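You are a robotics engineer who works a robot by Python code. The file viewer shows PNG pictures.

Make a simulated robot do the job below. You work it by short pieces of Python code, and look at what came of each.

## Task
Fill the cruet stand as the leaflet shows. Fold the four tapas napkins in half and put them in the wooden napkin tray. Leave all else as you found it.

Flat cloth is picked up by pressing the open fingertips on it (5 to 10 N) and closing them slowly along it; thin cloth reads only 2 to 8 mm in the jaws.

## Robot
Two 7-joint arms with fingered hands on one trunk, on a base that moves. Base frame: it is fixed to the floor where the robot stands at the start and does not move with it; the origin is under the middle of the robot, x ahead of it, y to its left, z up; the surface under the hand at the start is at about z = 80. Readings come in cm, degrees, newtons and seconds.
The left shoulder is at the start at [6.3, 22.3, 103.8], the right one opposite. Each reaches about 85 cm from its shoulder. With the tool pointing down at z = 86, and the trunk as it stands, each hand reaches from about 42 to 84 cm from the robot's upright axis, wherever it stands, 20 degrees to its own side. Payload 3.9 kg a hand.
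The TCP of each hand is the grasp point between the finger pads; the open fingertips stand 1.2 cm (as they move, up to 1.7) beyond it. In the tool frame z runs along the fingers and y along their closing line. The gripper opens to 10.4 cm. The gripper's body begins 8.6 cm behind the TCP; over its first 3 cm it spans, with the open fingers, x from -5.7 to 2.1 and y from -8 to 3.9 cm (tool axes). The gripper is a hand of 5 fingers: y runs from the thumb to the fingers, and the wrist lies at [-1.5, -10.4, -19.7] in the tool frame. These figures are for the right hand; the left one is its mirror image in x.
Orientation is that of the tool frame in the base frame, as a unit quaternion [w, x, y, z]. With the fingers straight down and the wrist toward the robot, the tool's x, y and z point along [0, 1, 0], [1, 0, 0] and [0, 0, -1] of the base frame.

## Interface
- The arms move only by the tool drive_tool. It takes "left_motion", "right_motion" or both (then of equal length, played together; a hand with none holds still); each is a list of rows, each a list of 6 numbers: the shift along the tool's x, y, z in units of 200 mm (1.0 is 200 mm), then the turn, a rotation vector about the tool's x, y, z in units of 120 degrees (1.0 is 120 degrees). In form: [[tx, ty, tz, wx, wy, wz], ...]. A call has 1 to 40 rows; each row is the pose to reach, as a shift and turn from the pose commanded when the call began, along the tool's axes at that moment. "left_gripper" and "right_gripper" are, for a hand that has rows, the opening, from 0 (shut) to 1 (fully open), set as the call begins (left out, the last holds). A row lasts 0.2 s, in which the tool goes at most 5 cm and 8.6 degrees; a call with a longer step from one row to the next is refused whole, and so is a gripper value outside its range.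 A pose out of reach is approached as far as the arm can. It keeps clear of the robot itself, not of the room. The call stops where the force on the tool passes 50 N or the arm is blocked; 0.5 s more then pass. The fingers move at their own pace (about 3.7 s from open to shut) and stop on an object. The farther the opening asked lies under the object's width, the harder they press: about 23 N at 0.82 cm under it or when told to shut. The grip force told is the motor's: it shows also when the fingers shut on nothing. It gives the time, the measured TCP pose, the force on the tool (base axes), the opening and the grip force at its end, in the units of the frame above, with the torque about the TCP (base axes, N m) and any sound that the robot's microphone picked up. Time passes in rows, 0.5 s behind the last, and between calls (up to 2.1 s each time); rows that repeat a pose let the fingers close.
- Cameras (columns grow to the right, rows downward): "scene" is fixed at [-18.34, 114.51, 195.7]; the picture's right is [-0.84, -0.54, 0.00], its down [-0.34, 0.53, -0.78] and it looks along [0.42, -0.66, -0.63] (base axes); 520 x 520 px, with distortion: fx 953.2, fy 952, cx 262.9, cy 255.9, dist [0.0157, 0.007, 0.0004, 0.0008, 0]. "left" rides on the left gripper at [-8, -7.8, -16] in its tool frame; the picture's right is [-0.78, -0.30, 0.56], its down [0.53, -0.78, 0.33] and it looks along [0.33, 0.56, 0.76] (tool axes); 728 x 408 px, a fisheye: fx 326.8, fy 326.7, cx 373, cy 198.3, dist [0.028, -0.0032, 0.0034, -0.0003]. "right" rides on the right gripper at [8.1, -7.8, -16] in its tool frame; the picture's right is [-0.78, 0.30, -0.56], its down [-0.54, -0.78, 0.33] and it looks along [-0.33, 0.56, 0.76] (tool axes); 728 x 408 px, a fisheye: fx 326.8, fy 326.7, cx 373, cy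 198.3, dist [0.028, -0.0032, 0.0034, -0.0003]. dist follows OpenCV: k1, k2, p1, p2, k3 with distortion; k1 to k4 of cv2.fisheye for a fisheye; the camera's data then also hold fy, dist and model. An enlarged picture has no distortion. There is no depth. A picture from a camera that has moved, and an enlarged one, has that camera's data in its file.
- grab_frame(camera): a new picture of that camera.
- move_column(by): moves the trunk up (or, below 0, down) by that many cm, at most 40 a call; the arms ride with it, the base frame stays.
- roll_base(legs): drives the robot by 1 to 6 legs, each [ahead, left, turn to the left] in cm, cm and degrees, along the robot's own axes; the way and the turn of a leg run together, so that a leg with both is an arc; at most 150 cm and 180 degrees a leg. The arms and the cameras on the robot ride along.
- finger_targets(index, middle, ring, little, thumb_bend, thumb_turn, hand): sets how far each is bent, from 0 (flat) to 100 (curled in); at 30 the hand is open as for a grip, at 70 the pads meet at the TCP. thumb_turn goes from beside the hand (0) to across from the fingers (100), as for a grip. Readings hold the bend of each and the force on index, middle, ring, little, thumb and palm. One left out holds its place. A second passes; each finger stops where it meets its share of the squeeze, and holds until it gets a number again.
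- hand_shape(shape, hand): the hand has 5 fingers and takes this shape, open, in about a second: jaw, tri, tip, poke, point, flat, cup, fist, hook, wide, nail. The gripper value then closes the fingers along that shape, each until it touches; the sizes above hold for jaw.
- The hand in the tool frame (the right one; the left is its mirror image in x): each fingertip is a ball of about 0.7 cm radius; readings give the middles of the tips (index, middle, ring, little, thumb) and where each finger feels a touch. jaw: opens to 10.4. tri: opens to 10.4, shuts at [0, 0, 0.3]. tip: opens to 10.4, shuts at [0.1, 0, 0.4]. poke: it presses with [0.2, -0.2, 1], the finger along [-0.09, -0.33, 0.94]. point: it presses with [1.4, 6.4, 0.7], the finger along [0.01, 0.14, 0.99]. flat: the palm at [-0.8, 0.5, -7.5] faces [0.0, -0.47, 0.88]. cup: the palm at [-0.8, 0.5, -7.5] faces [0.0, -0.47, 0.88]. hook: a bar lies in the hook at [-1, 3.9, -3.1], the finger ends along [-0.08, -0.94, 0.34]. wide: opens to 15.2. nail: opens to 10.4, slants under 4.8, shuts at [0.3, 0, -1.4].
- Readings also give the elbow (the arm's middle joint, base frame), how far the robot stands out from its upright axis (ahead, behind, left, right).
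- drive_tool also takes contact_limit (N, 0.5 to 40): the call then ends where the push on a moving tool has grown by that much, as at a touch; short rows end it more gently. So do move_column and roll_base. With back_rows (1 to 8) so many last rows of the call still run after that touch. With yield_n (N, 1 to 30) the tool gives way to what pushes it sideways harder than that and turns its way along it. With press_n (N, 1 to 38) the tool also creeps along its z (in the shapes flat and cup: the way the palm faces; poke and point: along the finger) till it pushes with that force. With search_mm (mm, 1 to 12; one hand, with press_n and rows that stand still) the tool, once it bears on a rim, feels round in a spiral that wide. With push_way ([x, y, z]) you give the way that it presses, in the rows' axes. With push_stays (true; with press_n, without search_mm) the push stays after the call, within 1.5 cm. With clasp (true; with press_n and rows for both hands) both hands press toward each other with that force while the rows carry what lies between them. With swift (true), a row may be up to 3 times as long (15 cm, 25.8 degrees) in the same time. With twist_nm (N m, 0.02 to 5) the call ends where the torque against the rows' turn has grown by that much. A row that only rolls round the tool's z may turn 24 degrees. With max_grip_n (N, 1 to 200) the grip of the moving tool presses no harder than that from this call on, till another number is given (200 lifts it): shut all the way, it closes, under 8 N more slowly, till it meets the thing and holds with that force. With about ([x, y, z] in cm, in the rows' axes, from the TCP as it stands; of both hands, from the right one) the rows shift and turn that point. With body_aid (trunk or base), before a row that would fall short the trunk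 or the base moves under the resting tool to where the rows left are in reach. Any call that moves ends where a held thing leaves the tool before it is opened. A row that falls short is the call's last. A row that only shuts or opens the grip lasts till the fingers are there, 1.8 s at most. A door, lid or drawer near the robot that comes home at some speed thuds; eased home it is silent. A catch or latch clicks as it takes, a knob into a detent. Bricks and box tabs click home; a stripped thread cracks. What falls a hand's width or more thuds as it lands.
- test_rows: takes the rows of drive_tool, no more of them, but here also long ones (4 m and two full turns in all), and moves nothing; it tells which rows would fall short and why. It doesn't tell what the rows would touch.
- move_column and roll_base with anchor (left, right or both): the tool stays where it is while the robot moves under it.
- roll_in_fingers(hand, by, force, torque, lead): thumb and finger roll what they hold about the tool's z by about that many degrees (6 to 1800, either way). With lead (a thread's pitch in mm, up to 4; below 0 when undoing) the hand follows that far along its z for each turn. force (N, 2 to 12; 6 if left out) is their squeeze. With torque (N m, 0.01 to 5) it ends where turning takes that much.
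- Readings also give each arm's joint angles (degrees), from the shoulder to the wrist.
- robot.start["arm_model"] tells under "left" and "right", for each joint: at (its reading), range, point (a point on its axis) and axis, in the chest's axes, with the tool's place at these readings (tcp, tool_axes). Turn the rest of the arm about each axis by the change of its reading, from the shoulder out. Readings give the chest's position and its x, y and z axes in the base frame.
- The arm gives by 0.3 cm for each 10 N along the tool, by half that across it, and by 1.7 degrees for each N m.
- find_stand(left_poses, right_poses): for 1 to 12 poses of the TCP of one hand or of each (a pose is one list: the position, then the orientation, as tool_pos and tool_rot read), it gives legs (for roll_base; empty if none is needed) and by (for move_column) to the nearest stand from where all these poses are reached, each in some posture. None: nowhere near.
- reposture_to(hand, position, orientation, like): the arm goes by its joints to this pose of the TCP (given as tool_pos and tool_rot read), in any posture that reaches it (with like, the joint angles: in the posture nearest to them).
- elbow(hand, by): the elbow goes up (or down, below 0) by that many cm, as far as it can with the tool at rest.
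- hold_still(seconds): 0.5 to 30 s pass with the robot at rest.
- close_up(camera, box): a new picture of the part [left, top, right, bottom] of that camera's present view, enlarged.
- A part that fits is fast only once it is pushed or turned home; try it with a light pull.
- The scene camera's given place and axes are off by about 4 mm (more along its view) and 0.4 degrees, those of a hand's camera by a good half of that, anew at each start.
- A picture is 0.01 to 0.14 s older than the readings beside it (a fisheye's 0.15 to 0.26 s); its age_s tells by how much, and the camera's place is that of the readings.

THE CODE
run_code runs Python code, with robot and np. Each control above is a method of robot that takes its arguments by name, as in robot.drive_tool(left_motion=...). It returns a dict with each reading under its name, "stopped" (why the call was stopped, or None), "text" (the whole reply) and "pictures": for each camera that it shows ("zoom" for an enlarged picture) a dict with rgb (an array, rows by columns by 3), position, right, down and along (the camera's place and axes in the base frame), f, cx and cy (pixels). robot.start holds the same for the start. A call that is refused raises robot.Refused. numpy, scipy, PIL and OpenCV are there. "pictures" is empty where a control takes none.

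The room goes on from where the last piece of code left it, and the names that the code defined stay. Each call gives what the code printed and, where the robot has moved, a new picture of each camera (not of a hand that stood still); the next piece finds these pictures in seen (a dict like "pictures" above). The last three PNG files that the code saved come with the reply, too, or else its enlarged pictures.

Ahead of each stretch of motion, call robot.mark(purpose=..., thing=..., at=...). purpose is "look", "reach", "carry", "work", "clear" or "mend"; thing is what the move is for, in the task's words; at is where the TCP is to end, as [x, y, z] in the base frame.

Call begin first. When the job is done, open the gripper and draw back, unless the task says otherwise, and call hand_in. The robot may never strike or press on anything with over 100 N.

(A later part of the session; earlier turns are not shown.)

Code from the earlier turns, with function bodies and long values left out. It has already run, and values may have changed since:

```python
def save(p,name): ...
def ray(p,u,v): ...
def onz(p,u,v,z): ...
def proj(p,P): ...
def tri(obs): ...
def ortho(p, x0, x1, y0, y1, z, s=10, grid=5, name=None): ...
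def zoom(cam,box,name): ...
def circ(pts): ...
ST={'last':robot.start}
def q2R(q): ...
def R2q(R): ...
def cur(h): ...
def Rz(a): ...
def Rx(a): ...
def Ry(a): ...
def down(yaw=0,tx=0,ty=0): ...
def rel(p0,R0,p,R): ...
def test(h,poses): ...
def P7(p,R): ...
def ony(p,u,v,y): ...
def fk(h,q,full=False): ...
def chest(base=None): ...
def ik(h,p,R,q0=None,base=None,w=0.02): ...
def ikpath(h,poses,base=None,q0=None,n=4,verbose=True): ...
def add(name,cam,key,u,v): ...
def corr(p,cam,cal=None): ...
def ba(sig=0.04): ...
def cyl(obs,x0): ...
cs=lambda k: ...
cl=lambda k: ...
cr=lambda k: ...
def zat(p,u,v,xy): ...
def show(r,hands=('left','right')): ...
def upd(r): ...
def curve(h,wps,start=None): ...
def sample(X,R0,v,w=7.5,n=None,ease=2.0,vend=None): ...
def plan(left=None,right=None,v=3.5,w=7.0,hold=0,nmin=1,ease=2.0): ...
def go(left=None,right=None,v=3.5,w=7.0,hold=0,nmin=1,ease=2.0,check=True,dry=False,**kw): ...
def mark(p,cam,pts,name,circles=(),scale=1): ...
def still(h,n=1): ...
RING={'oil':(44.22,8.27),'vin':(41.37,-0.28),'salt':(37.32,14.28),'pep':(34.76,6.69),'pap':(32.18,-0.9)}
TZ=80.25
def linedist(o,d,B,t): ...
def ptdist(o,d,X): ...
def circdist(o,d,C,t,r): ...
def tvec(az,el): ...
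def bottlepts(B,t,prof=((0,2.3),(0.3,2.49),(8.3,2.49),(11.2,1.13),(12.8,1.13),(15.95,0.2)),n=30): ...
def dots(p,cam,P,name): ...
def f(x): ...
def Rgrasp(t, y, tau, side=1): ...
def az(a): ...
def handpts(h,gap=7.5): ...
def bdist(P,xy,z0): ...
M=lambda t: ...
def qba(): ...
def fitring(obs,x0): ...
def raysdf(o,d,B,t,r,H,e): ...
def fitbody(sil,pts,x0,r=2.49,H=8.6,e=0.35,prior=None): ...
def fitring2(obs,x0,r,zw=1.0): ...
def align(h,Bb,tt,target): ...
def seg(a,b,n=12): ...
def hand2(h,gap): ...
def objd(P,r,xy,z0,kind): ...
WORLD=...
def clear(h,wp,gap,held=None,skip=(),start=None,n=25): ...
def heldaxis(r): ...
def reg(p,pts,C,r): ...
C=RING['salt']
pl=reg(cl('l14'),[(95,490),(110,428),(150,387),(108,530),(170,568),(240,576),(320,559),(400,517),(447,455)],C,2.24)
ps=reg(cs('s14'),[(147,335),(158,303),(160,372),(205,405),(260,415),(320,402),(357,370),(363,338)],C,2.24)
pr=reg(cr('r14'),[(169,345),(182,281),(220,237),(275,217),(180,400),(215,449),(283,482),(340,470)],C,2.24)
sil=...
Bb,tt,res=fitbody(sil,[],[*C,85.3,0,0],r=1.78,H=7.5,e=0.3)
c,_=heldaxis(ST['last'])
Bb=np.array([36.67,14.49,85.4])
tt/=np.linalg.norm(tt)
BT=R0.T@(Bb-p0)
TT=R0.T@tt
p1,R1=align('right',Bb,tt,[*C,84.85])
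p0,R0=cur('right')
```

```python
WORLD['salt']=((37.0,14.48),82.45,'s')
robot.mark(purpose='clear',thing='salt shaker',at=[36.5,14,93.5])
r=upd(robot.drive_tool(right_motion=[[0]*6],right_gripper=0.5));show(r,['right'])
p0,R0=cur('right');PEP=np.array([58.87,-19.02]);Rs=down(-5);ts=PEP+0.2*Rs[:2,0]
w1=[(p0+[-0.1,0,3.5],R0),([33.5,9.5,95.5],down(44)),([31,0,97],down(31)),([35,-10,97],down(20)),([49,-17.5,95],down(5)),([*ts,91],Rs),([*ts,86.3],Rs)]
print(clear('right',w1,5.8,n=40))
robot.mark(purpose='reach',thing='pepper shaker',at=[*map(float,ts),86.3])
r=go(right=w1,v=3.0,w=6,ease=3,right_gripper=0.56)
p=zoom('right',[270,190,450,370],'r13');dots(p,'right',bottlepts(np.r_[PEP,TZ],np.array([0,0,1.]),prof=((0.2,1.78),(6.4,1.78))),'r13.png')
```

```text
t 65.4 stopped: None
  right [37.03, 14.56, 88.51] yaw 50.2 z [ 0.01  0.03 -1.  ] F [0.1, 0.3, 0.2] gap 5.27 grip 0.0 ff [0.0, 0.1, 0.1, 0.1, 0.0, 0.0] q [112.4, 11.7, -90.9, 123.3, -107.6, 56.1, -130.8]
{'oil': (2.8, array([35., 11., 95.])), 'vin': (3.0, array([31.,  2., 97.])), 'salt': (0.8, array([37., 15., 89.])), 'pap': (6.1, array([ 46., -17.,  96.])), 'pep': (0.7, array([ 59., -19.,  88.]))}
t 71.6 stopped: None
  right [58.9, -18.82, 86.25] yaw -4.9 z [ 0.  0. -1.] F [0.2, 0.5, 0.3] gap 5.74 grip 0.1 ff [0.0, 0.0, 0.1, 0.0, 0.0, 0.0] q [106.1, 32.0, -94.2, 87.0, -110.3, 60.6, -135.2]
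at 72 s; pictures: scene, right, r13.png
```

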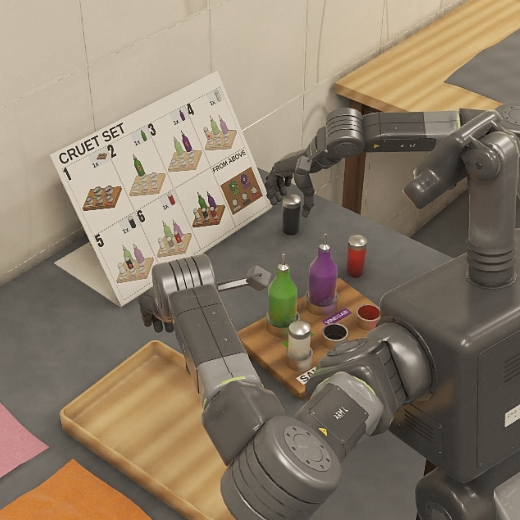

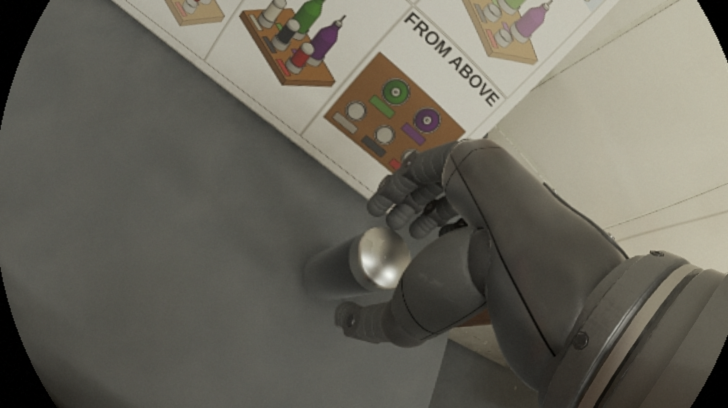

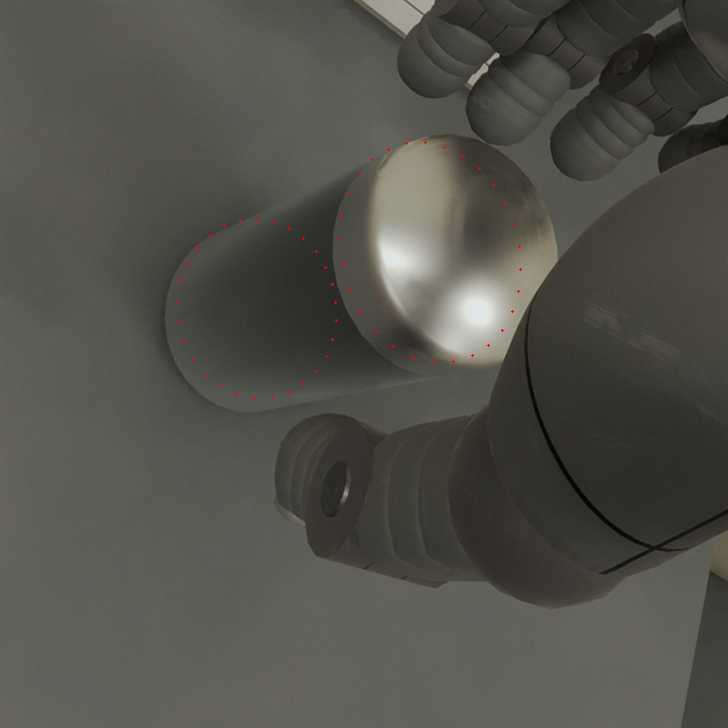

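```python
r=upd(robot.drive_tool(right_motion=[[0]*6]*3,right_gripper=0.0));show(r,['right']);print(r['right_fingertips'],r.get('right_touch'))
c,rr=heldaxis(r);print(c,rr)
ff=r['right_finger forces']
if ff[0]>4 and ff[1]>2.5 and ff[4]>10:
    p0,R0=cur('right');BT=np.array([c[0]+0.05,c[1]-0.1,p0[2]-TZ]);C=RING['pep']
    Rt=down(33);Pt=np.r_[C,85.3]-Rt@BT
    w2=[(p0+[-0.3,0,3],R0),([53,-19,94.5],down(2)),([44,-17,96.8],down(12)),([35.5,-11,96.3],down(22)),([31.2,-2,94.5],down(30)),(Pt+[-1.3,-1.2,1.2],Rt),(Pt,Rt)]
    print(clear('right',w2,5.0,6,('pep',),n=40))
    robot.mark(purpose='carry',thing='pepper shaker',at=[float(a) for a in Pt-[0,0,2.9]])
    r=go(right=w2,v=2.8,w=6,hold=1)
    print(r['right_elbow'],r['right_fingertips'],r.get('right_touch'))
    p=zoom('left',[590,20,655,95],'l14')
    p=zoom('scene',[305,285,365,350],'s14')
    p=zoom('right',[270,200,420,350],'r14')
```

```text
t 73.5 stopped: None
  right [58.89, -18.82, 86.25] yaw -4.9 z [-0.  0. -1.] F [0.0, 0.4, 0.2] gap 2.45 grip 23.0 ff [13.0, 8.8, 0.1, 0.1, 21.0, 0.1] q [106.1, 32.0, -94.2, 87.0, -110.3, 60.6, -135.2]
[[0.61, 2.22, 0.34], [-1.05, 2.0, 0.38], [-2.78, 1.41, -0.06], [-4.3, 1.73, -1.17], [0.04, -2.2, 0.21]] [[0.38, 1.8, 0.44], [-0.82, 1.57, 0.41], None, None, [0.01, -1.7, 0.32]]
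[0.05 0.04] 2.2450313946514315
{'oil': (2.0, array([35.,  7., 91.])), 'vin': (1.7, array([32.,  3., 94.])), 'salt': (2.7, array([35.,  7., 91.])), 'pap': (1.6, array([ 39., -14.,  97.]))}
t 78.1 stopped: None
  right [34.5, 6.91, 91.28] yaw 32.8 z [-0. -0. -1.] F [0.1, 0.2, -0.6] gap 2.33 grip 23.1 ff [13.0, 7.2, 0.0, 0.0, 21.2, 0.1] q [118.1, 23.0, -87.6, 134.7, -105.2, 66.8, -115.0]
[24.4, -30.2, 113.0] [[0.65, 2.07, 0.43], [-0.99, 1.99, 0.39], [-2.78, 1.41, -0.06], [-4.27, 1.59, -1.2], [0.04, -2.2, 0.21]] [[0.62, 1.69, 0.41], [-0.78, 1.59, 0.42], None, None, [-0.04, -1.68, 0.36]]
at 78 s; pictures: scene, right, l14.png, s14.png, r14.png
```

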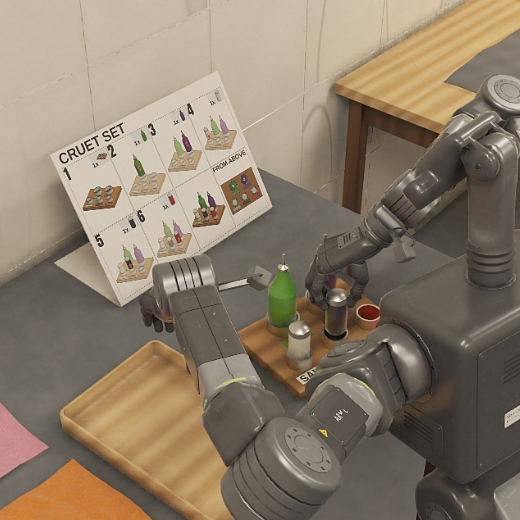

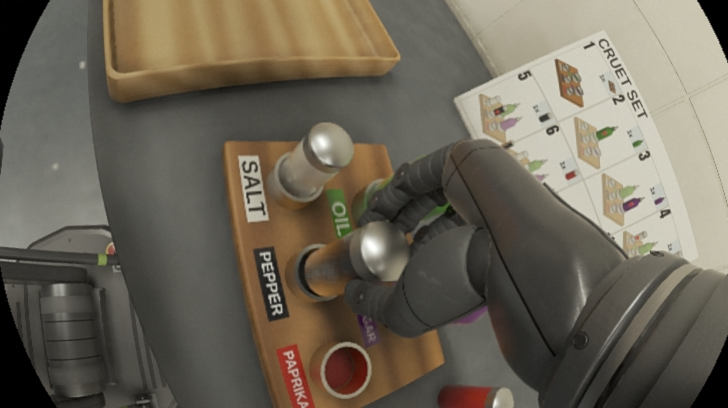

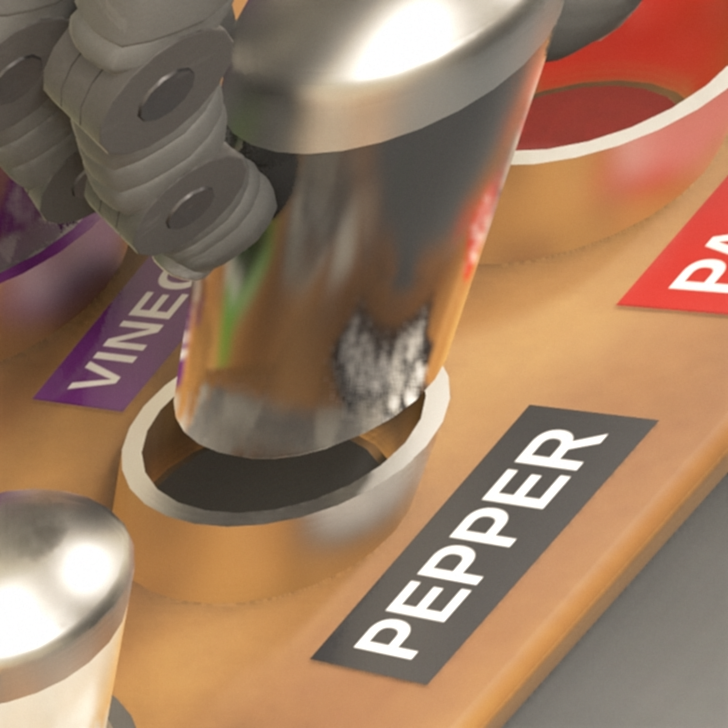

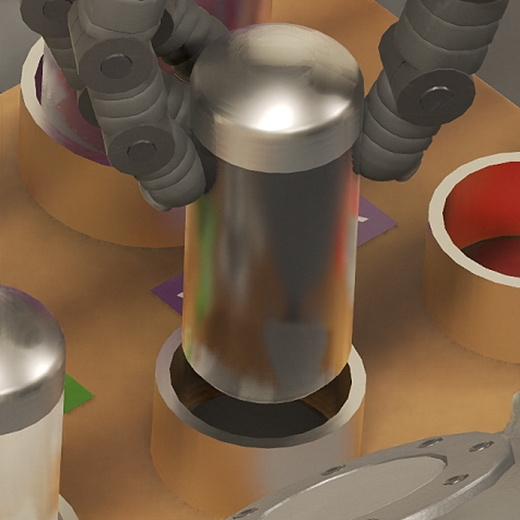

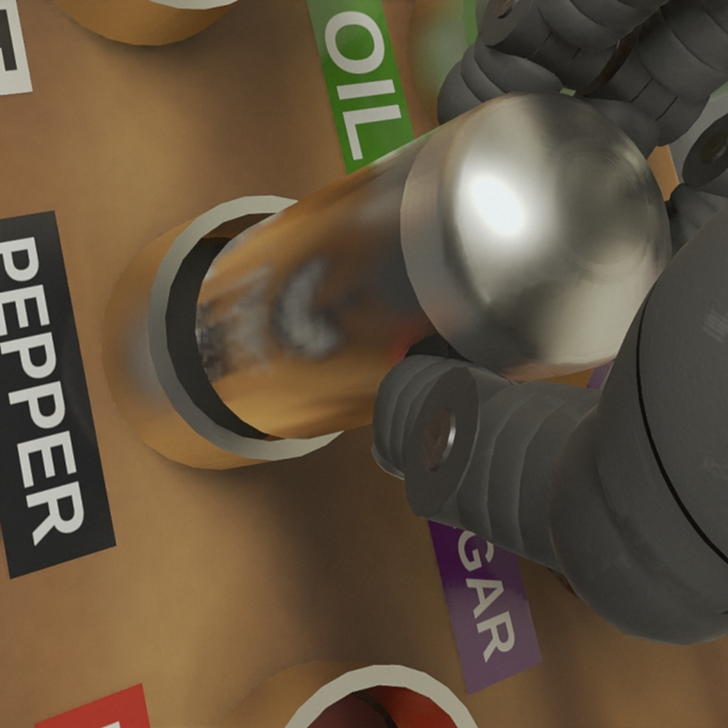

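```python
C=RING['pep']
pl=reg(cl('l14'),[(120,462),(135,418),(172,380),(130,488),(175,517),(240,526),(330,508),(400,467),(440,423),(450,388)],C,2.24)
ps=reg(cs('s14'),[(155,372),(165,342),(163,402),(205,435),(262,447),(320,436),(357,408),(366,375)],C,2.24)
pr=reg(cr('r14'),[(149,315),(160,258),(205,212),(260,196),(157,372),(185,417),(240,454),(275,461),(325,445)],C,2.24)
sil=[(pl,u,v) for u,v in [(192,290),(176,400),(190,436),(230,455),(280,459),(350,441),(410,405),(446,355),(480,255),(540,75)]]+[(ps,u,v) for u,v in [(186,215),(182,330),(190,363),(220,391),(268,403),(320,390),(348,362),(355,290),(360,190)]]+[(pr,u,v) for u,v in [(420,138),(300,201),(230,243),(200,290),(197,345),(220,397),(275,438),(340,431)]]
Bb,tt,res=fitbody(sil,[],[*C,85.3,0,0],r=1.78,H=7.5,e=0.3);print(Bb,tt,res)
if np.abs(res).max()<0.16:
    p0,R0=cur('right');BT=R0.T@(Bb-p0);TT=R0.T@tt;print(BT,TT)
    p1,R1=align('right',Bb,tt,[*C,84.85])
    r=go(right=[(p1,R1),(p1+[0,0,-1],R1),(p1+[0,0,-2.8],R1)],v=0.45,w=1.5,ease=1,check=False,contact_limit=4)
    p0,R0=cur('right');print(p0+R0@BT,R0@TT)
    p=zoom('scene',[290,270,380,360],'s15')
```

```text
ring [34.45  6.83 84.55] 0.02
 ring [34.47  6.89 84.55] 0.03
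 ring [34.53  7.01 84.55] 0.05
[34.29  6.77 85.32] [0.02 0.03 1.  ] [-0.05 -0.06 -0.08 -0.09 -0.05 -0.03  0.01  0.05  0.06  0.07  0.11  0.13
  0.11  0.09  0.06 -0.01 -0.05 -0.07 -0.06 -0.05 -0.02 -0.03 -0.    0.
  0.01  0.07  0.03]
[ 0.01 -0.23  5.96] [ 0.01  0.03 -1.  ]
t 79.8 stopped: stopped in row 6 (right hand): the force on the tool changed by as much as was asked; the commanded pose now lies on the row's line, as far along as the tool got
  right [34.52, 6.86, 90.2] yaw 32.8 z [ 0.02  0.03 -1.  ] F [-0.6, -0.4, -0.3] gap 2.33 grip 22.9 ff [12.5, 6.8, 0.0, 0.1, 21.6, 0.1] q [115.7, 24.2, -88.8, 136.5, -110.0, 65.6, -113.4]
[34.43  6.9  84.24] [-0. -0.  1.]
at 80 s; pictures: scene, right, s15.png
```

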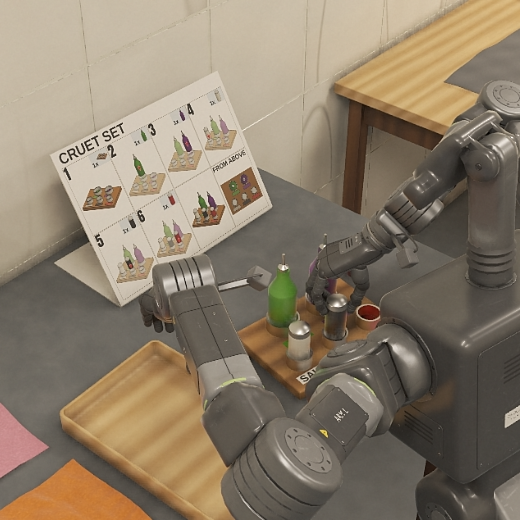

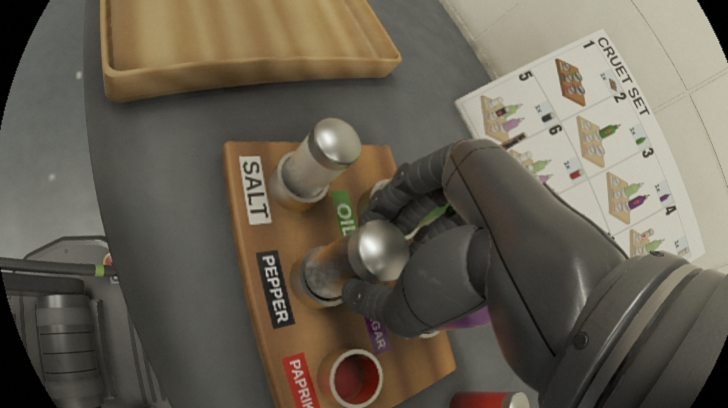

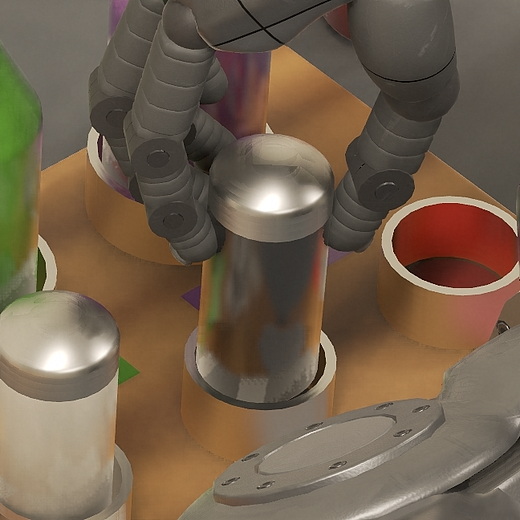

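```python
p=zoom('left',[590,20,655,95],'l14')
p=zoom('scene',[315,305,360,350],'s14')
p=zoom('right',[285,235,365,315],'r14')
```

```text
at 80 s; pictures: l14.png, s14.png, r14.png
```

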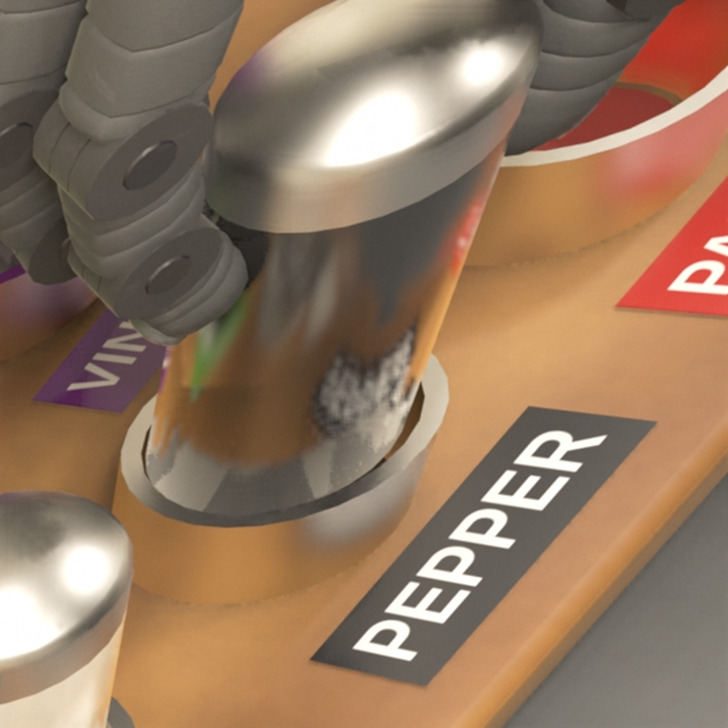

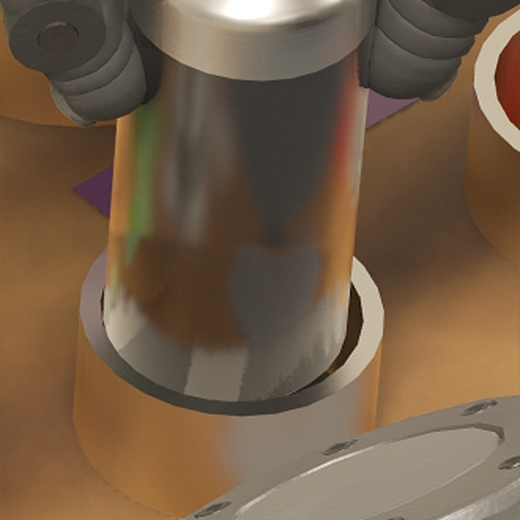

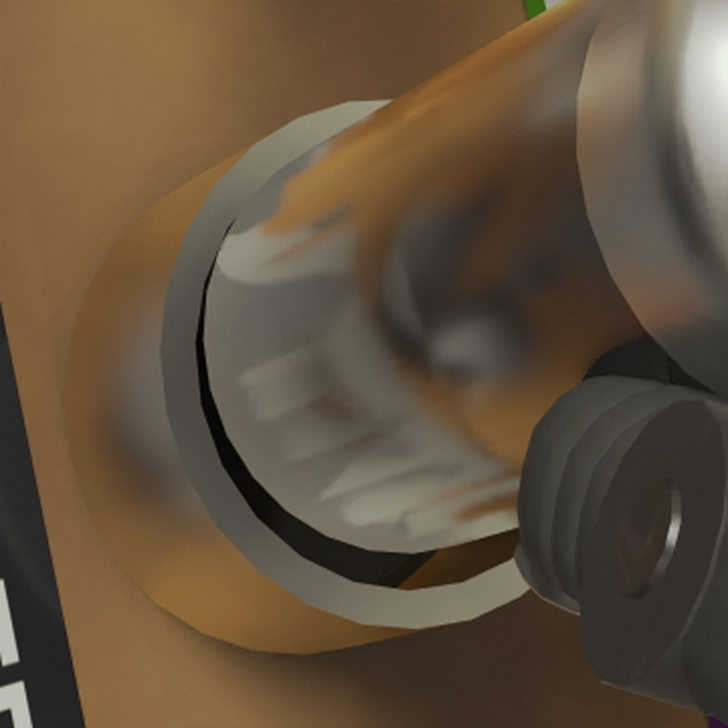

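```python
p0,R0=cur('right');d=np.array([-0.06,-0.18,0])
r=go(right=[(p0+d+[0,0,-0.02],R0),(p0+d+[0,0,-0.8],R0),(p0+d+[0,0,-2.2],R0)],v=0.4,w=1.5,ease=1,check=False,contact_limit=4)
p0,R0=cur('right');print(p0+R0@BT,R0@TT)
p=zoom('scene',[290,270,380,360],'s15')
```

```text
t 81.8 stopped: stopped in row 7 (right hand): the force on the tool changed by as much as was asked; the commanded pose now lies on the row's line, as far along as the tool got
  right [34.52, 6.68, 88.42] yaw 32.8 z [ 0.02  0.03 -1.  ] F [-0.2, 0.5, 1.6] gap 2.33 grip 23.1 ff [13.2, 7.4, 0.1, 0.1, 20.8, 0.0] q [113.3, 24.3, -90.9, 137.3, -114.1, 65.4, -112.4]
[34.42  6.73 82.46] [-0. -0.  1.]
at 82 s; pictures: scene, right, s15.png
```

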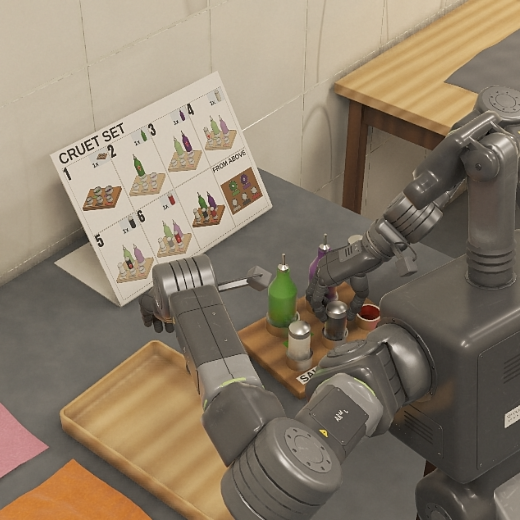

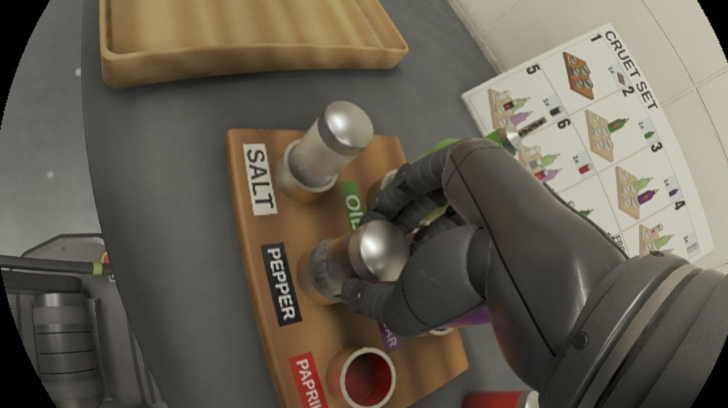

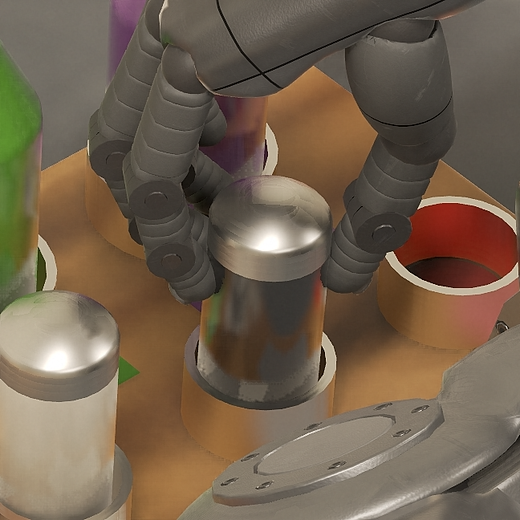

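```python
WORLD['pep']=((34.45,6.85),82.45,'s')
robot.mark(purpose='clear',thing='pepper shaker',at=[33.5,6,93.5])
r=upd(robot.drive_tool(right_motion=[[0]*6],right_gripper=0.47));show(r,['right'])
p0,R0=cur('right');PAP=np.array([41.45,-13.91]);Rs=down(15);ts=PAP+0.25*Rs[:2,0]+0.05*Rs[:2,1]
w1=[(p0+[-0.1,0,3.6],R0),([31.8,2.5,95],down(30)),([31.3,-4,95.5],down(25)),([36.5,-12,93.5],down(18)),([*ts,90.5],Rs),([*ts,86.3],Rs)]
print(clear('right',w1,5.6,n=40))
robot.mark(purpose='reach',thing='paprika shaker',at=[*map(float,ts),86.3])
r=go(right=w1,v=2.6,w=6,ease=3,right_gripper=0.54)
p=zoom('right',[270,190,450,370],'r13');dots(p,'right',bottlepts(np.r_[PAP,TZ],np.array([0,0,1.]),prof=((0.2,1.78),(6.4,1.78))),'r13.png')
```

```text
t 84.0 stopped: None
  right [34.56, 6.61, 88.32] yaw 32.8 z [ 0.02  0.03 -1.  ] F [0.1, 0.3, 0.5] gap 4.77 grip 0.0 ff [0.0, 0.0, 0.0, 0.1, 0.0, 0.1] q [113.2, 24.5, -91.0, 137.3, -114.4, 65.3, -112.5]
{'oil': (1.0, array([35.,  7., 89.])), 'vin': (1.7, array([35.,  7., 89.])), 'salt': (2.4, array([35.,  7., 89.])), 'pap': (0.8, array([ 41., -14.,  86.])), 'pep': (0.8, array([35.,  7., 90.]))}
t 88.0 stopped: None
  right [41.5, -13.67, 86.26] yaw 15.3 z [ 0.    0.01 -1.  ] F [0.3, 0.3, 0.3] gap 5.46 grip 0.1 ff [0.0, 0.1, 0.0, 0.0, 0.1, 0.0] q [106.7, 53.5, -92.0, 126.3, -109.0, 60.6, -138.0]
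at 88 s; pictures: scene, right, r13.png
```

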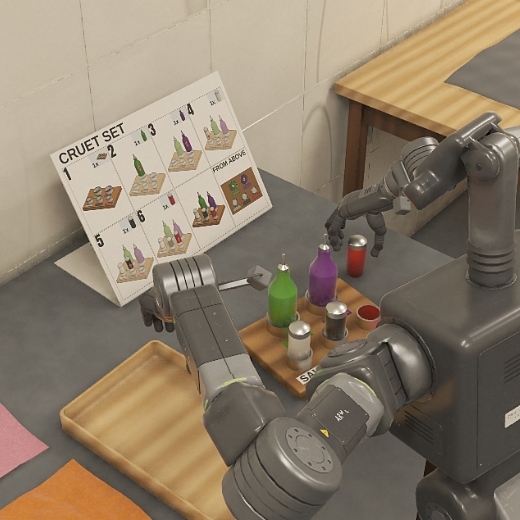

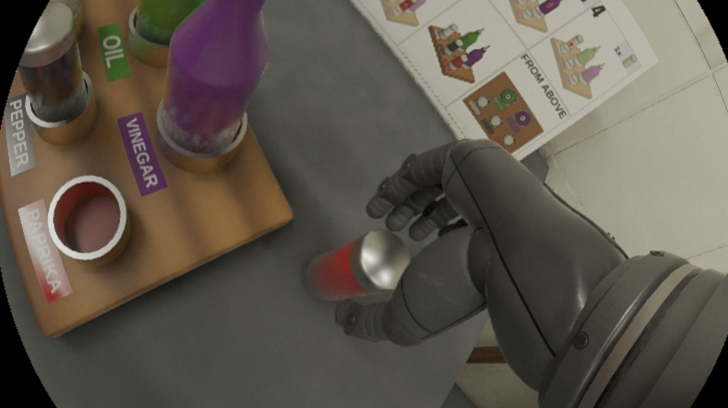

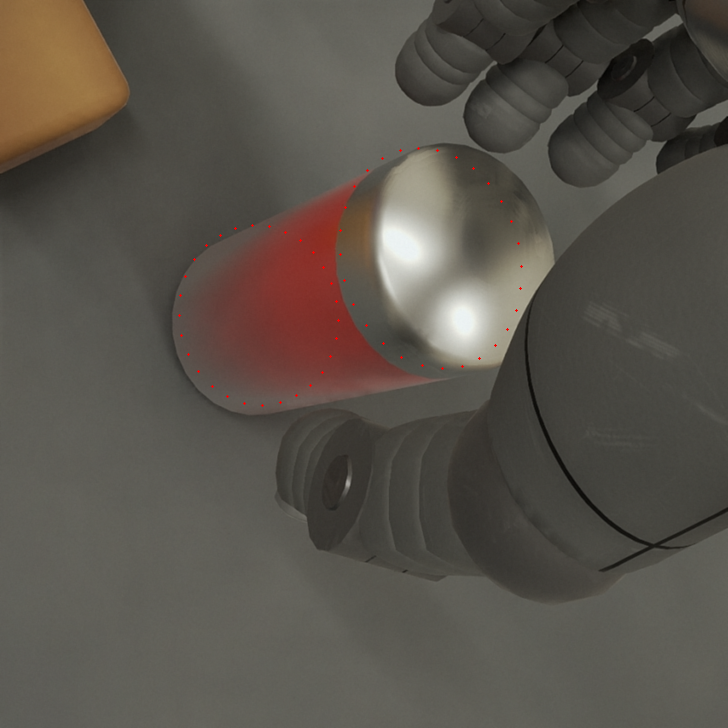

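```python
r=upd(robot.drive_tool(right_motion=[[0]*6]*3,right_gripper=0.0));show(r,['right']);print(r['right_fingertips'],r.get('right_touch'))
c,rr=heldaxis(r);print(c,rr)
ff=r['right_finger forces']
if ff[0]>4 and ff[1]>2.5 and ff[4]>10:
    p0,R0=cur('right');BT=np.array([-0.05,-0.22,p0[2]-TZ]);C=RING['pap']
    Rt=down(25);Pt=np.r_[C,85.3]-Rt@BT
    w2=[(p0+[-0.2,0,3],R0),([38,-11.5,92.3],down(18)),([32.7,-5,92.6],down(23)),(Pt,Rt)]
    print(clear('right',w2,5.0,6,('pap',),n=40))
    robot.mark(purpose='carry',thing='paprika shaker',at=[float(a) for a in Pt-[0,0,2.9]])
    r=go(right=w2,v=2.5,w=6,hold=1)
    print(r['right_elbow'],r['right_fingertips'],r.get('right_touch'))
    p=zoom('left',[615,-15,680,50] if False else [615,0,675,50],'l14')
    p=zoom('scene',[338,268,398,333],'s14')
    p=zoom('right',[270,200,420,350],'r14')
```

```text
t 90.0 stopped: None
  right [41.53, -13.6, 86.25] yaw 15.3 z [-0.    0.01 -1.  ] F [0.0, 0.3, 0.3] gap 2.51 grip 16.4 ff [8.5, 7.3, 0.1, 0.0, 15.0, 0.0] q [106.7, 53.4, -92.0, 126.3, -109.1, 60.6, -137.9]
[[0.58, 2.03, 0.4], [-1.08, 2.17, 0.43], [-2.83, 1.36, 0.03], [-4.24, 1.53, -1.2], [0.14, -2.33, 0.26]] [[0.34, 1.6, 0.44], [-0.85, 1.64, 0.41], None, None, [0.02, -1.79, 0.24]]
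[-0.43 -0.07] 2.3315378738310217
{'oil': (7.7, array([32., -1., 91.])), 'vin': (1.5, array([32., -1., 91.])), 'salt': (10.4, array([32., -1., 91.])), 'pep': (2.9, array([32., -1., 91.]))}
t 92.6 stopped: None
  right [32.09, -0.48, 91.26] yaw 24.7 z [-0. -0. -1.] F [0.3, 0.2, -0.6] gap 2.33 grip 22.8 ff [12.3, 10.0, 0.1, 0.1, 20.4, 0.0] q [116.4, 38.3, -85.1, 143.7, -104.1, 71.1, -114.7]
[18.1, -36.1, 111.1] [[0.58, 2.03, 0.4], [-1.12, 2.1, 0.47], [-2.83, 1.36, 0.03], [-4.24, 1.53, -1.2], [-0.05, -2.1, 0.4]] [[0.29, 1.55, 0.43], [-0.88, 1.69, 0.45], None, None, [-0.04, -1.76, 0.3]]
at 93 s; pictures: scene, right, l14.png, s14.png, r14.png
```

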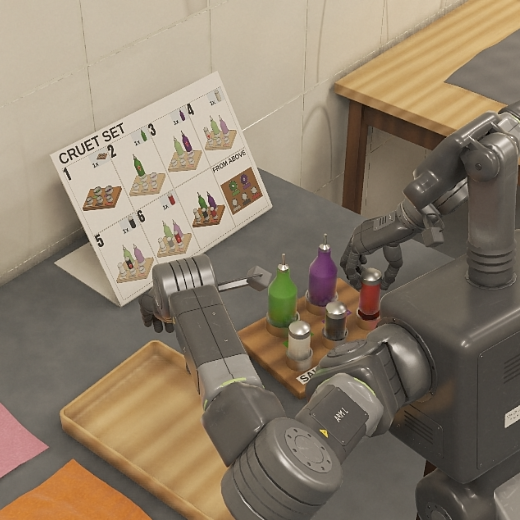

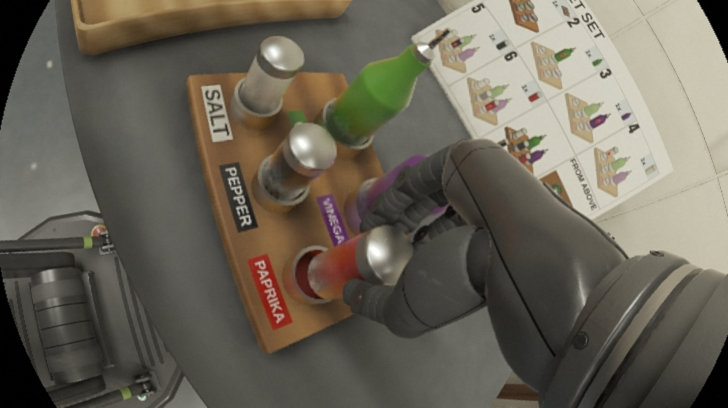

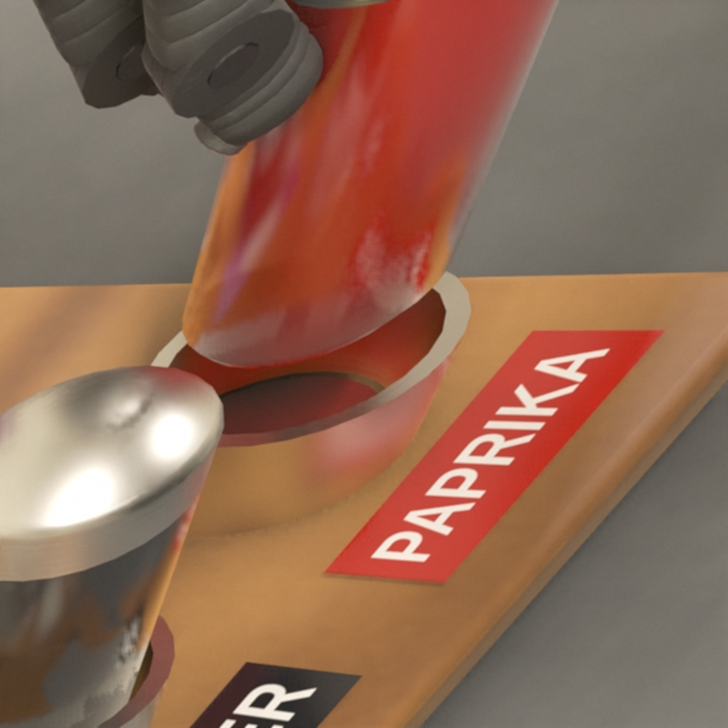

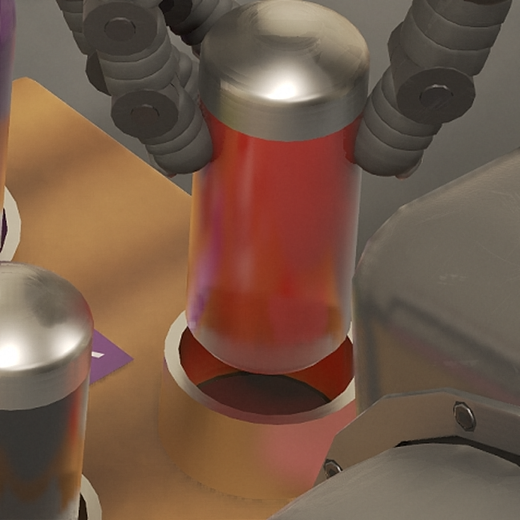

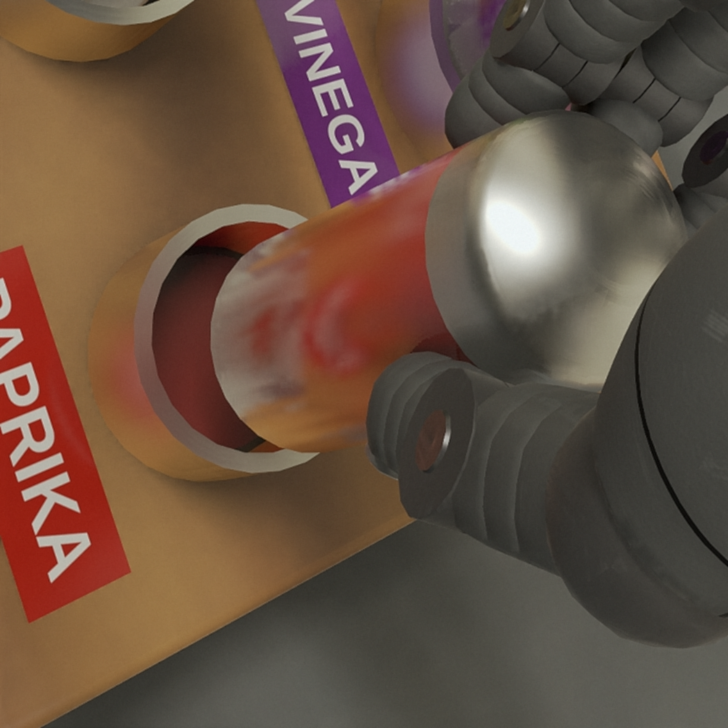

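```python
C=RING['pap']
pl=reg(cl('l14'),[(153,362),(180,333),(225,447),(290,440),(360,415),(420,380),(462,335),(471,300),(450,273)],C,2.24)
ps=reg(cs('s14'),[(163,350),(172,322),(172,380),(215,411),(270,424),(320,417),(350,400)],C,2.24)
pr=reg(cr('r14'),[(135,330),(148,270),(190,222),(245,204),(292,212),(145,390),(182,442),(245,471),(300,462)],C,2.24)
sil=[(pl,u,v) for u,v in [(226,165),(184,315),(192,346),(225,364),(270,366),(330,351),(400,314),(445,270),(490,165),(553,10)]]+[(ps,u,v) for u,v in [(193,185),(187,305),(195,338),(225,363),(270,374),(315,364),(345,340),(356,250),(360,190)]]+[(pr,u,v) for u,v in [(445,155),(320,215),(245,254),(215,300),(212,355),(235,410),(280,446),(340,451)]]
for nm,sel in (('all',sil),('L+R',[q for q in sil if q[0] is not ps]),('S+R',[q for q in sil if q[0] is not pl])):
    o=fitbody(sel,[],[*C,85.3,0,0],r=1.78,H=7.5,e=0.3);print(nm,o[0],o[1]*100,np.abs(o[2]).max())
Bb,tt,res=fitbody([q for q in sil if q[0] is not ps],[],[*C,85.3,0,0],r=1.78,H=7.5,e=0.3)
p1,R1=align('right',Bb,tt,[*C,84.85]);print(p1)
print(test('right',[(p1,R1),(p1-[0,0,2.5],R1)]))
```

```text
ring [31.9  -0.68 84.55] 0.02
 ring [31.97 -0.68 84.55] 0.02
 ring [31.83 -0.37 84.55] 0.04
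all [32.05 -1.13 85.25] [ 2.43  1.49 99.96] 0.17
L+R [32.01 -1.13 85.42] [ 2.47  0.87 99.97] 0.03
S+R [32.17 -1.22 84.95] [ 1.76  1.89 99.97] 0.05
[31.83 -0.1  90.69]
right hand would fall short: row 1, 2 (row 1: joint 4 at its end (1 is at the shoulder); short by 0.6 cm and 1.0 degrees; the last pose is in reach with the trunk moved by 5.0 cm; with body_aid the robot looks for a place from which the rows are in reach)
right fingertips at the last pose, as now bent (base frame): [[33.4, 1.3, 87.8], [34.2, -0.2, 87.7], [34.3, -2.1, 88.2], [35.0, -3.4, 89.4], [29.8, -1.1, 87.8]]
at 93 s; pictures: scene
```

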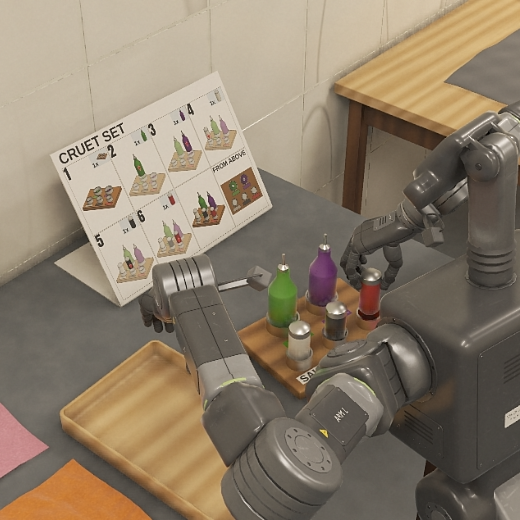

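```python
p0,R0=cur('right');BT=R0.T@(Bb-p0);TT=R0.T@tt
for dy in (0,8,14,20,-35,-45):
    R1=Rz(dy)@R0;p1=np.r_[C,84.85]-R1@BT-0.01*0
    w=[(p1,R1),(p1-[0,0,2.5],R1)]
    print(dy,test('right',w).split('\n')[0][:150],clear('right',w,4.8,None,('pap',),n=10))
```

```text
0 right hand would fall short: row 2 (row 2: joint 4 at its end (1 is at the shoulder); short by 2.4 cm and 0.0 degrees; the last pose is in reach with  {'oil': (6.9, array([32., -0., 88.])), 'vin': (0.6, array([32., -0., 88.])), 'salt': (9.5, array([32., -0., 88.])), 'pep': (2.1, array([32., -0., 88.]))}
8 every row is in reach {'oil': (6.9, array([32., -0., 88.])), 'vin': (0.5, array([32., -0., 88.])), 'salt': (9.1, array([32., -0., 88.])), 'pep': (1.5, array([32., -0., 88.]))}
14 every row is in reach {'oil': (6.8, array([32., -0., 88.])), 'vin': (0.3, array([32., -0., 88.])), 'salt': (8.8, array([32., -0., 88.])), 'pep': (1.1, array([32., -0., 88.]))}
20 every row is in reach {'oil': (6.7, array([32., -0., 88.])), 'vin': (0.2, array([32., -0., 88.])), 'salt': (8.6, array([32., -0., 89.])), 'pep': (0.8, array([32., -0., 88.]))}
-35 right hand would fall short: row 1, 2 (row 1: joint 4 at its end (1 is at the shoulder); short by 0.6 cm and 28.0 degrees; the last pose is in reach w {'oil': (7.7, array([32., -0., 91.])), 'vin': (1.0, array([32., -0., 88.])), 'salt': (10.4, array([32., -0., 91.])), 'pep': (2.9, array([32., -0., 91.]))}
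-45 right hand would fall short: row 1 (row 1: joint 4 at its end (1 is at the shoulder); short by 0.6 cm and 38.0 degrees; another posture of the arm rea {'oil': (7.7, array([32., -0., 91.])), 'vin': (1.2, array([32., -0., 88.])), 'salt': (10.4, array([32., -0., 91.])), 'pep': (2.9, array([32., -0., 91.]))}
at 93 s; pictures: scene
```

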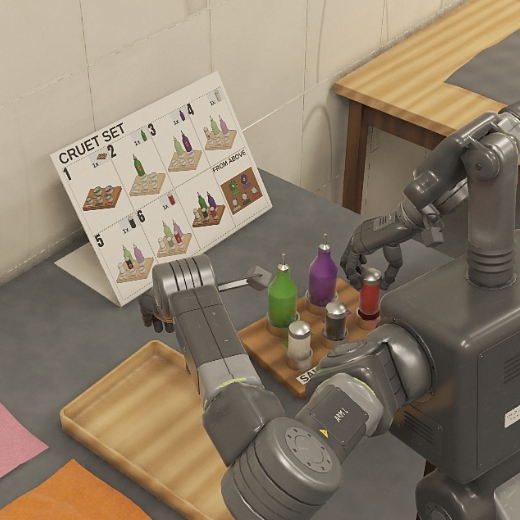

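```python
R1=Rz(10)@R0;p1=np.array([31.9-0.04,-0.7-0.12,84.9])-R1@BT+0
p1=np.array([31.88,-0.72,84.9])-R1@BT
r=go(right=[(p1,R1)],v=0.6,w=3.5,ease=1,hold=1,check=False)
p0,R0=cur('right');print(p0+R0@BT,R0@TT)
p=zoom('left',[615,0,675,50],'l14')
p=zoom('right',[285,235,365,315],'r14')
```

```text
t 93.7 stopped: None
  right [31.82, -0.08, 90.7] yaw 35.0 z [ 0.   -0.01 -1.  ] F [0.2, 0.3, -0.4] gap 2.33 grip 22.6 ff [12.3, 10.0, 0.0, 0.1, 20.4, 0.1] q [113.8, 40.2, -84.9, 142.7, -101.8, 65.7, -127.7]
[31.88 -0.75 84.86] [0.02 0.01 1.  ]
at 94 s; pictures: scene, right, l14.png, r14.png
```

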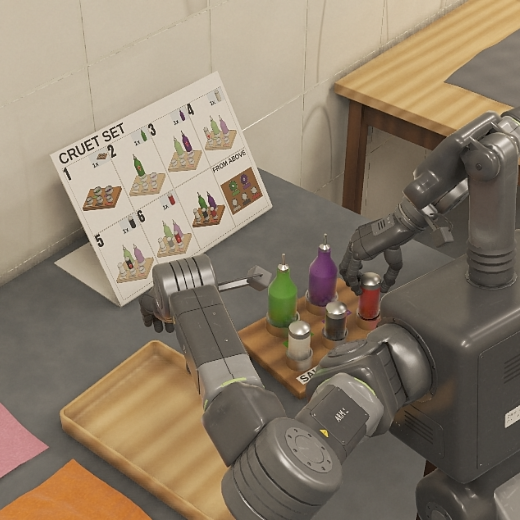

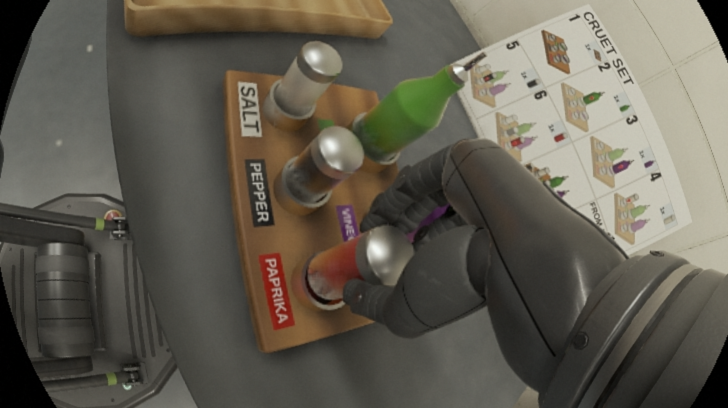

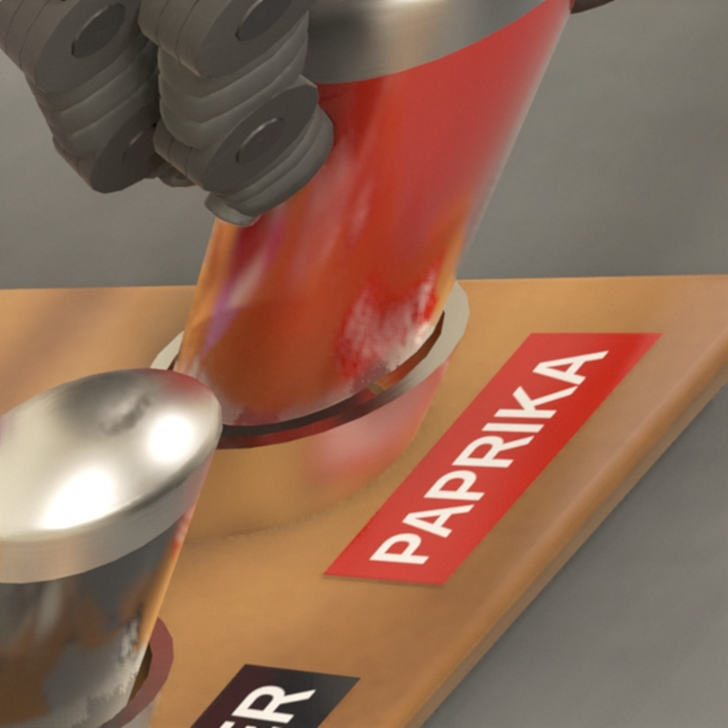

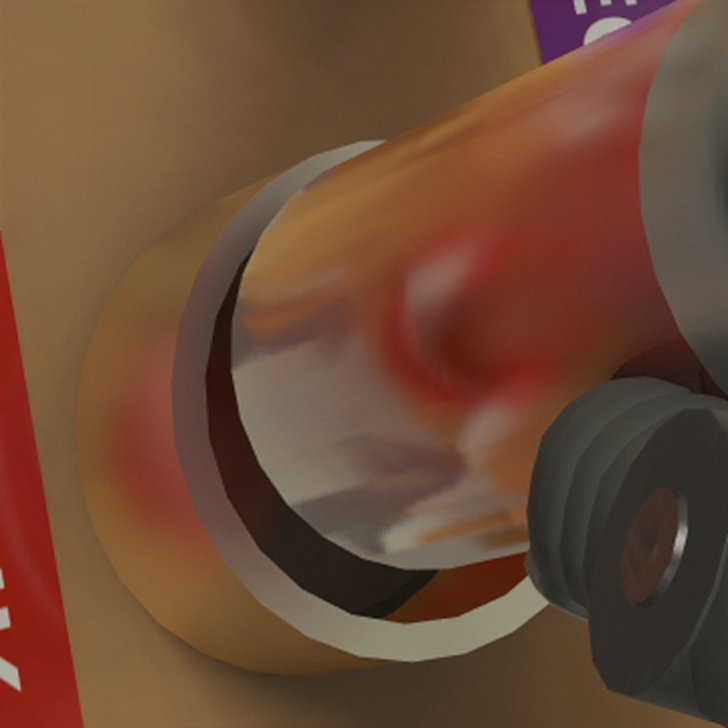

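```python
pl=reg(cl('l14'),[(151,365),(180,335),(225,449),(290,441),(360,416),(420,381),(460,337),(469,303)],C,2.24)
pr=reg(cr('r14'),[(170,390),(190,285),(240,205),(310,156),(375,140),(178,460),(225,562),(300,632),(410,661),(500,639)],C,2.24)
sil=[(pl,u,v) for u,v in [(215,225),(185,330),(240,424),(300,416),(360,392),(410,355),(445,305),(500,175),(568,20)]]+[(pr,u,v) for u,v in [(680,7),(500,86),(340,165),(275,215),(237,300),(232,370),(260,470),(320,540),(410,569),(500,558)]]
Bb,tt,res=fitbody(sil,[],[*C,85.0,0,0],r=1.78,H=7.5,e=0.3);print(Bb,tt,res)
d=np.r_[np.array(C)-Bb[:2]-0.5*tt[:2],0];print(d)
if np.linalg.norm(d)<0.45:
    p0,R0=cur('right')
    r=go(right=[(p0+d+[0,0,-0.15],R0),(p0+d+[0,0,-1],R0),(p0+d+[-0.02,-0.01,-2.75],R0)],v=0.4,w=1.5,ease=1,check=False,contact_limit=4)
    p0,R0=cur('right');print(p0+R0@BT,R0@TT)
    p=zoom('scene',[320,255,410,345],'s15')
```

```text
ring [31.9  -0.7  84.55] 0.03
 ring [31.79 -0.7  84.55] 0.01
[31.89 -0.42 84.78] [0.01 0.01 1.  ] [ 0.    0.01 -0.    0.01  0.   -0.02  0.02 -0.    0.   -0.01  0.03  0.01
  0.01 -0.01 -0.02  0.    0.03 -0.    0.01]
[ 0.   -0.28  0.  ]
t 96.1 stopped: stopped in row 9 (right hand): the force on the tool changed by as much as was asked; the commanded pose now lies on the row's line, as far along as the tool got
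  right [31.82, -0.42, 88.44] yaw 35.0 z [ 0. -0. -1.] F [0.1, 0.1, 0.4] gap 2.29 grip 23.2 ff [12.2, 10.4, 0.0, 0.1, 20.9, 0.1] q [111.3, 41.0, -88.3, 143.8, -107.2, 64.3, -127.0]
[31.87 -1.07 82.6 ] [0.02 0.01 1.  ]
at 96 s; pictures: scene, right, s15.png
```

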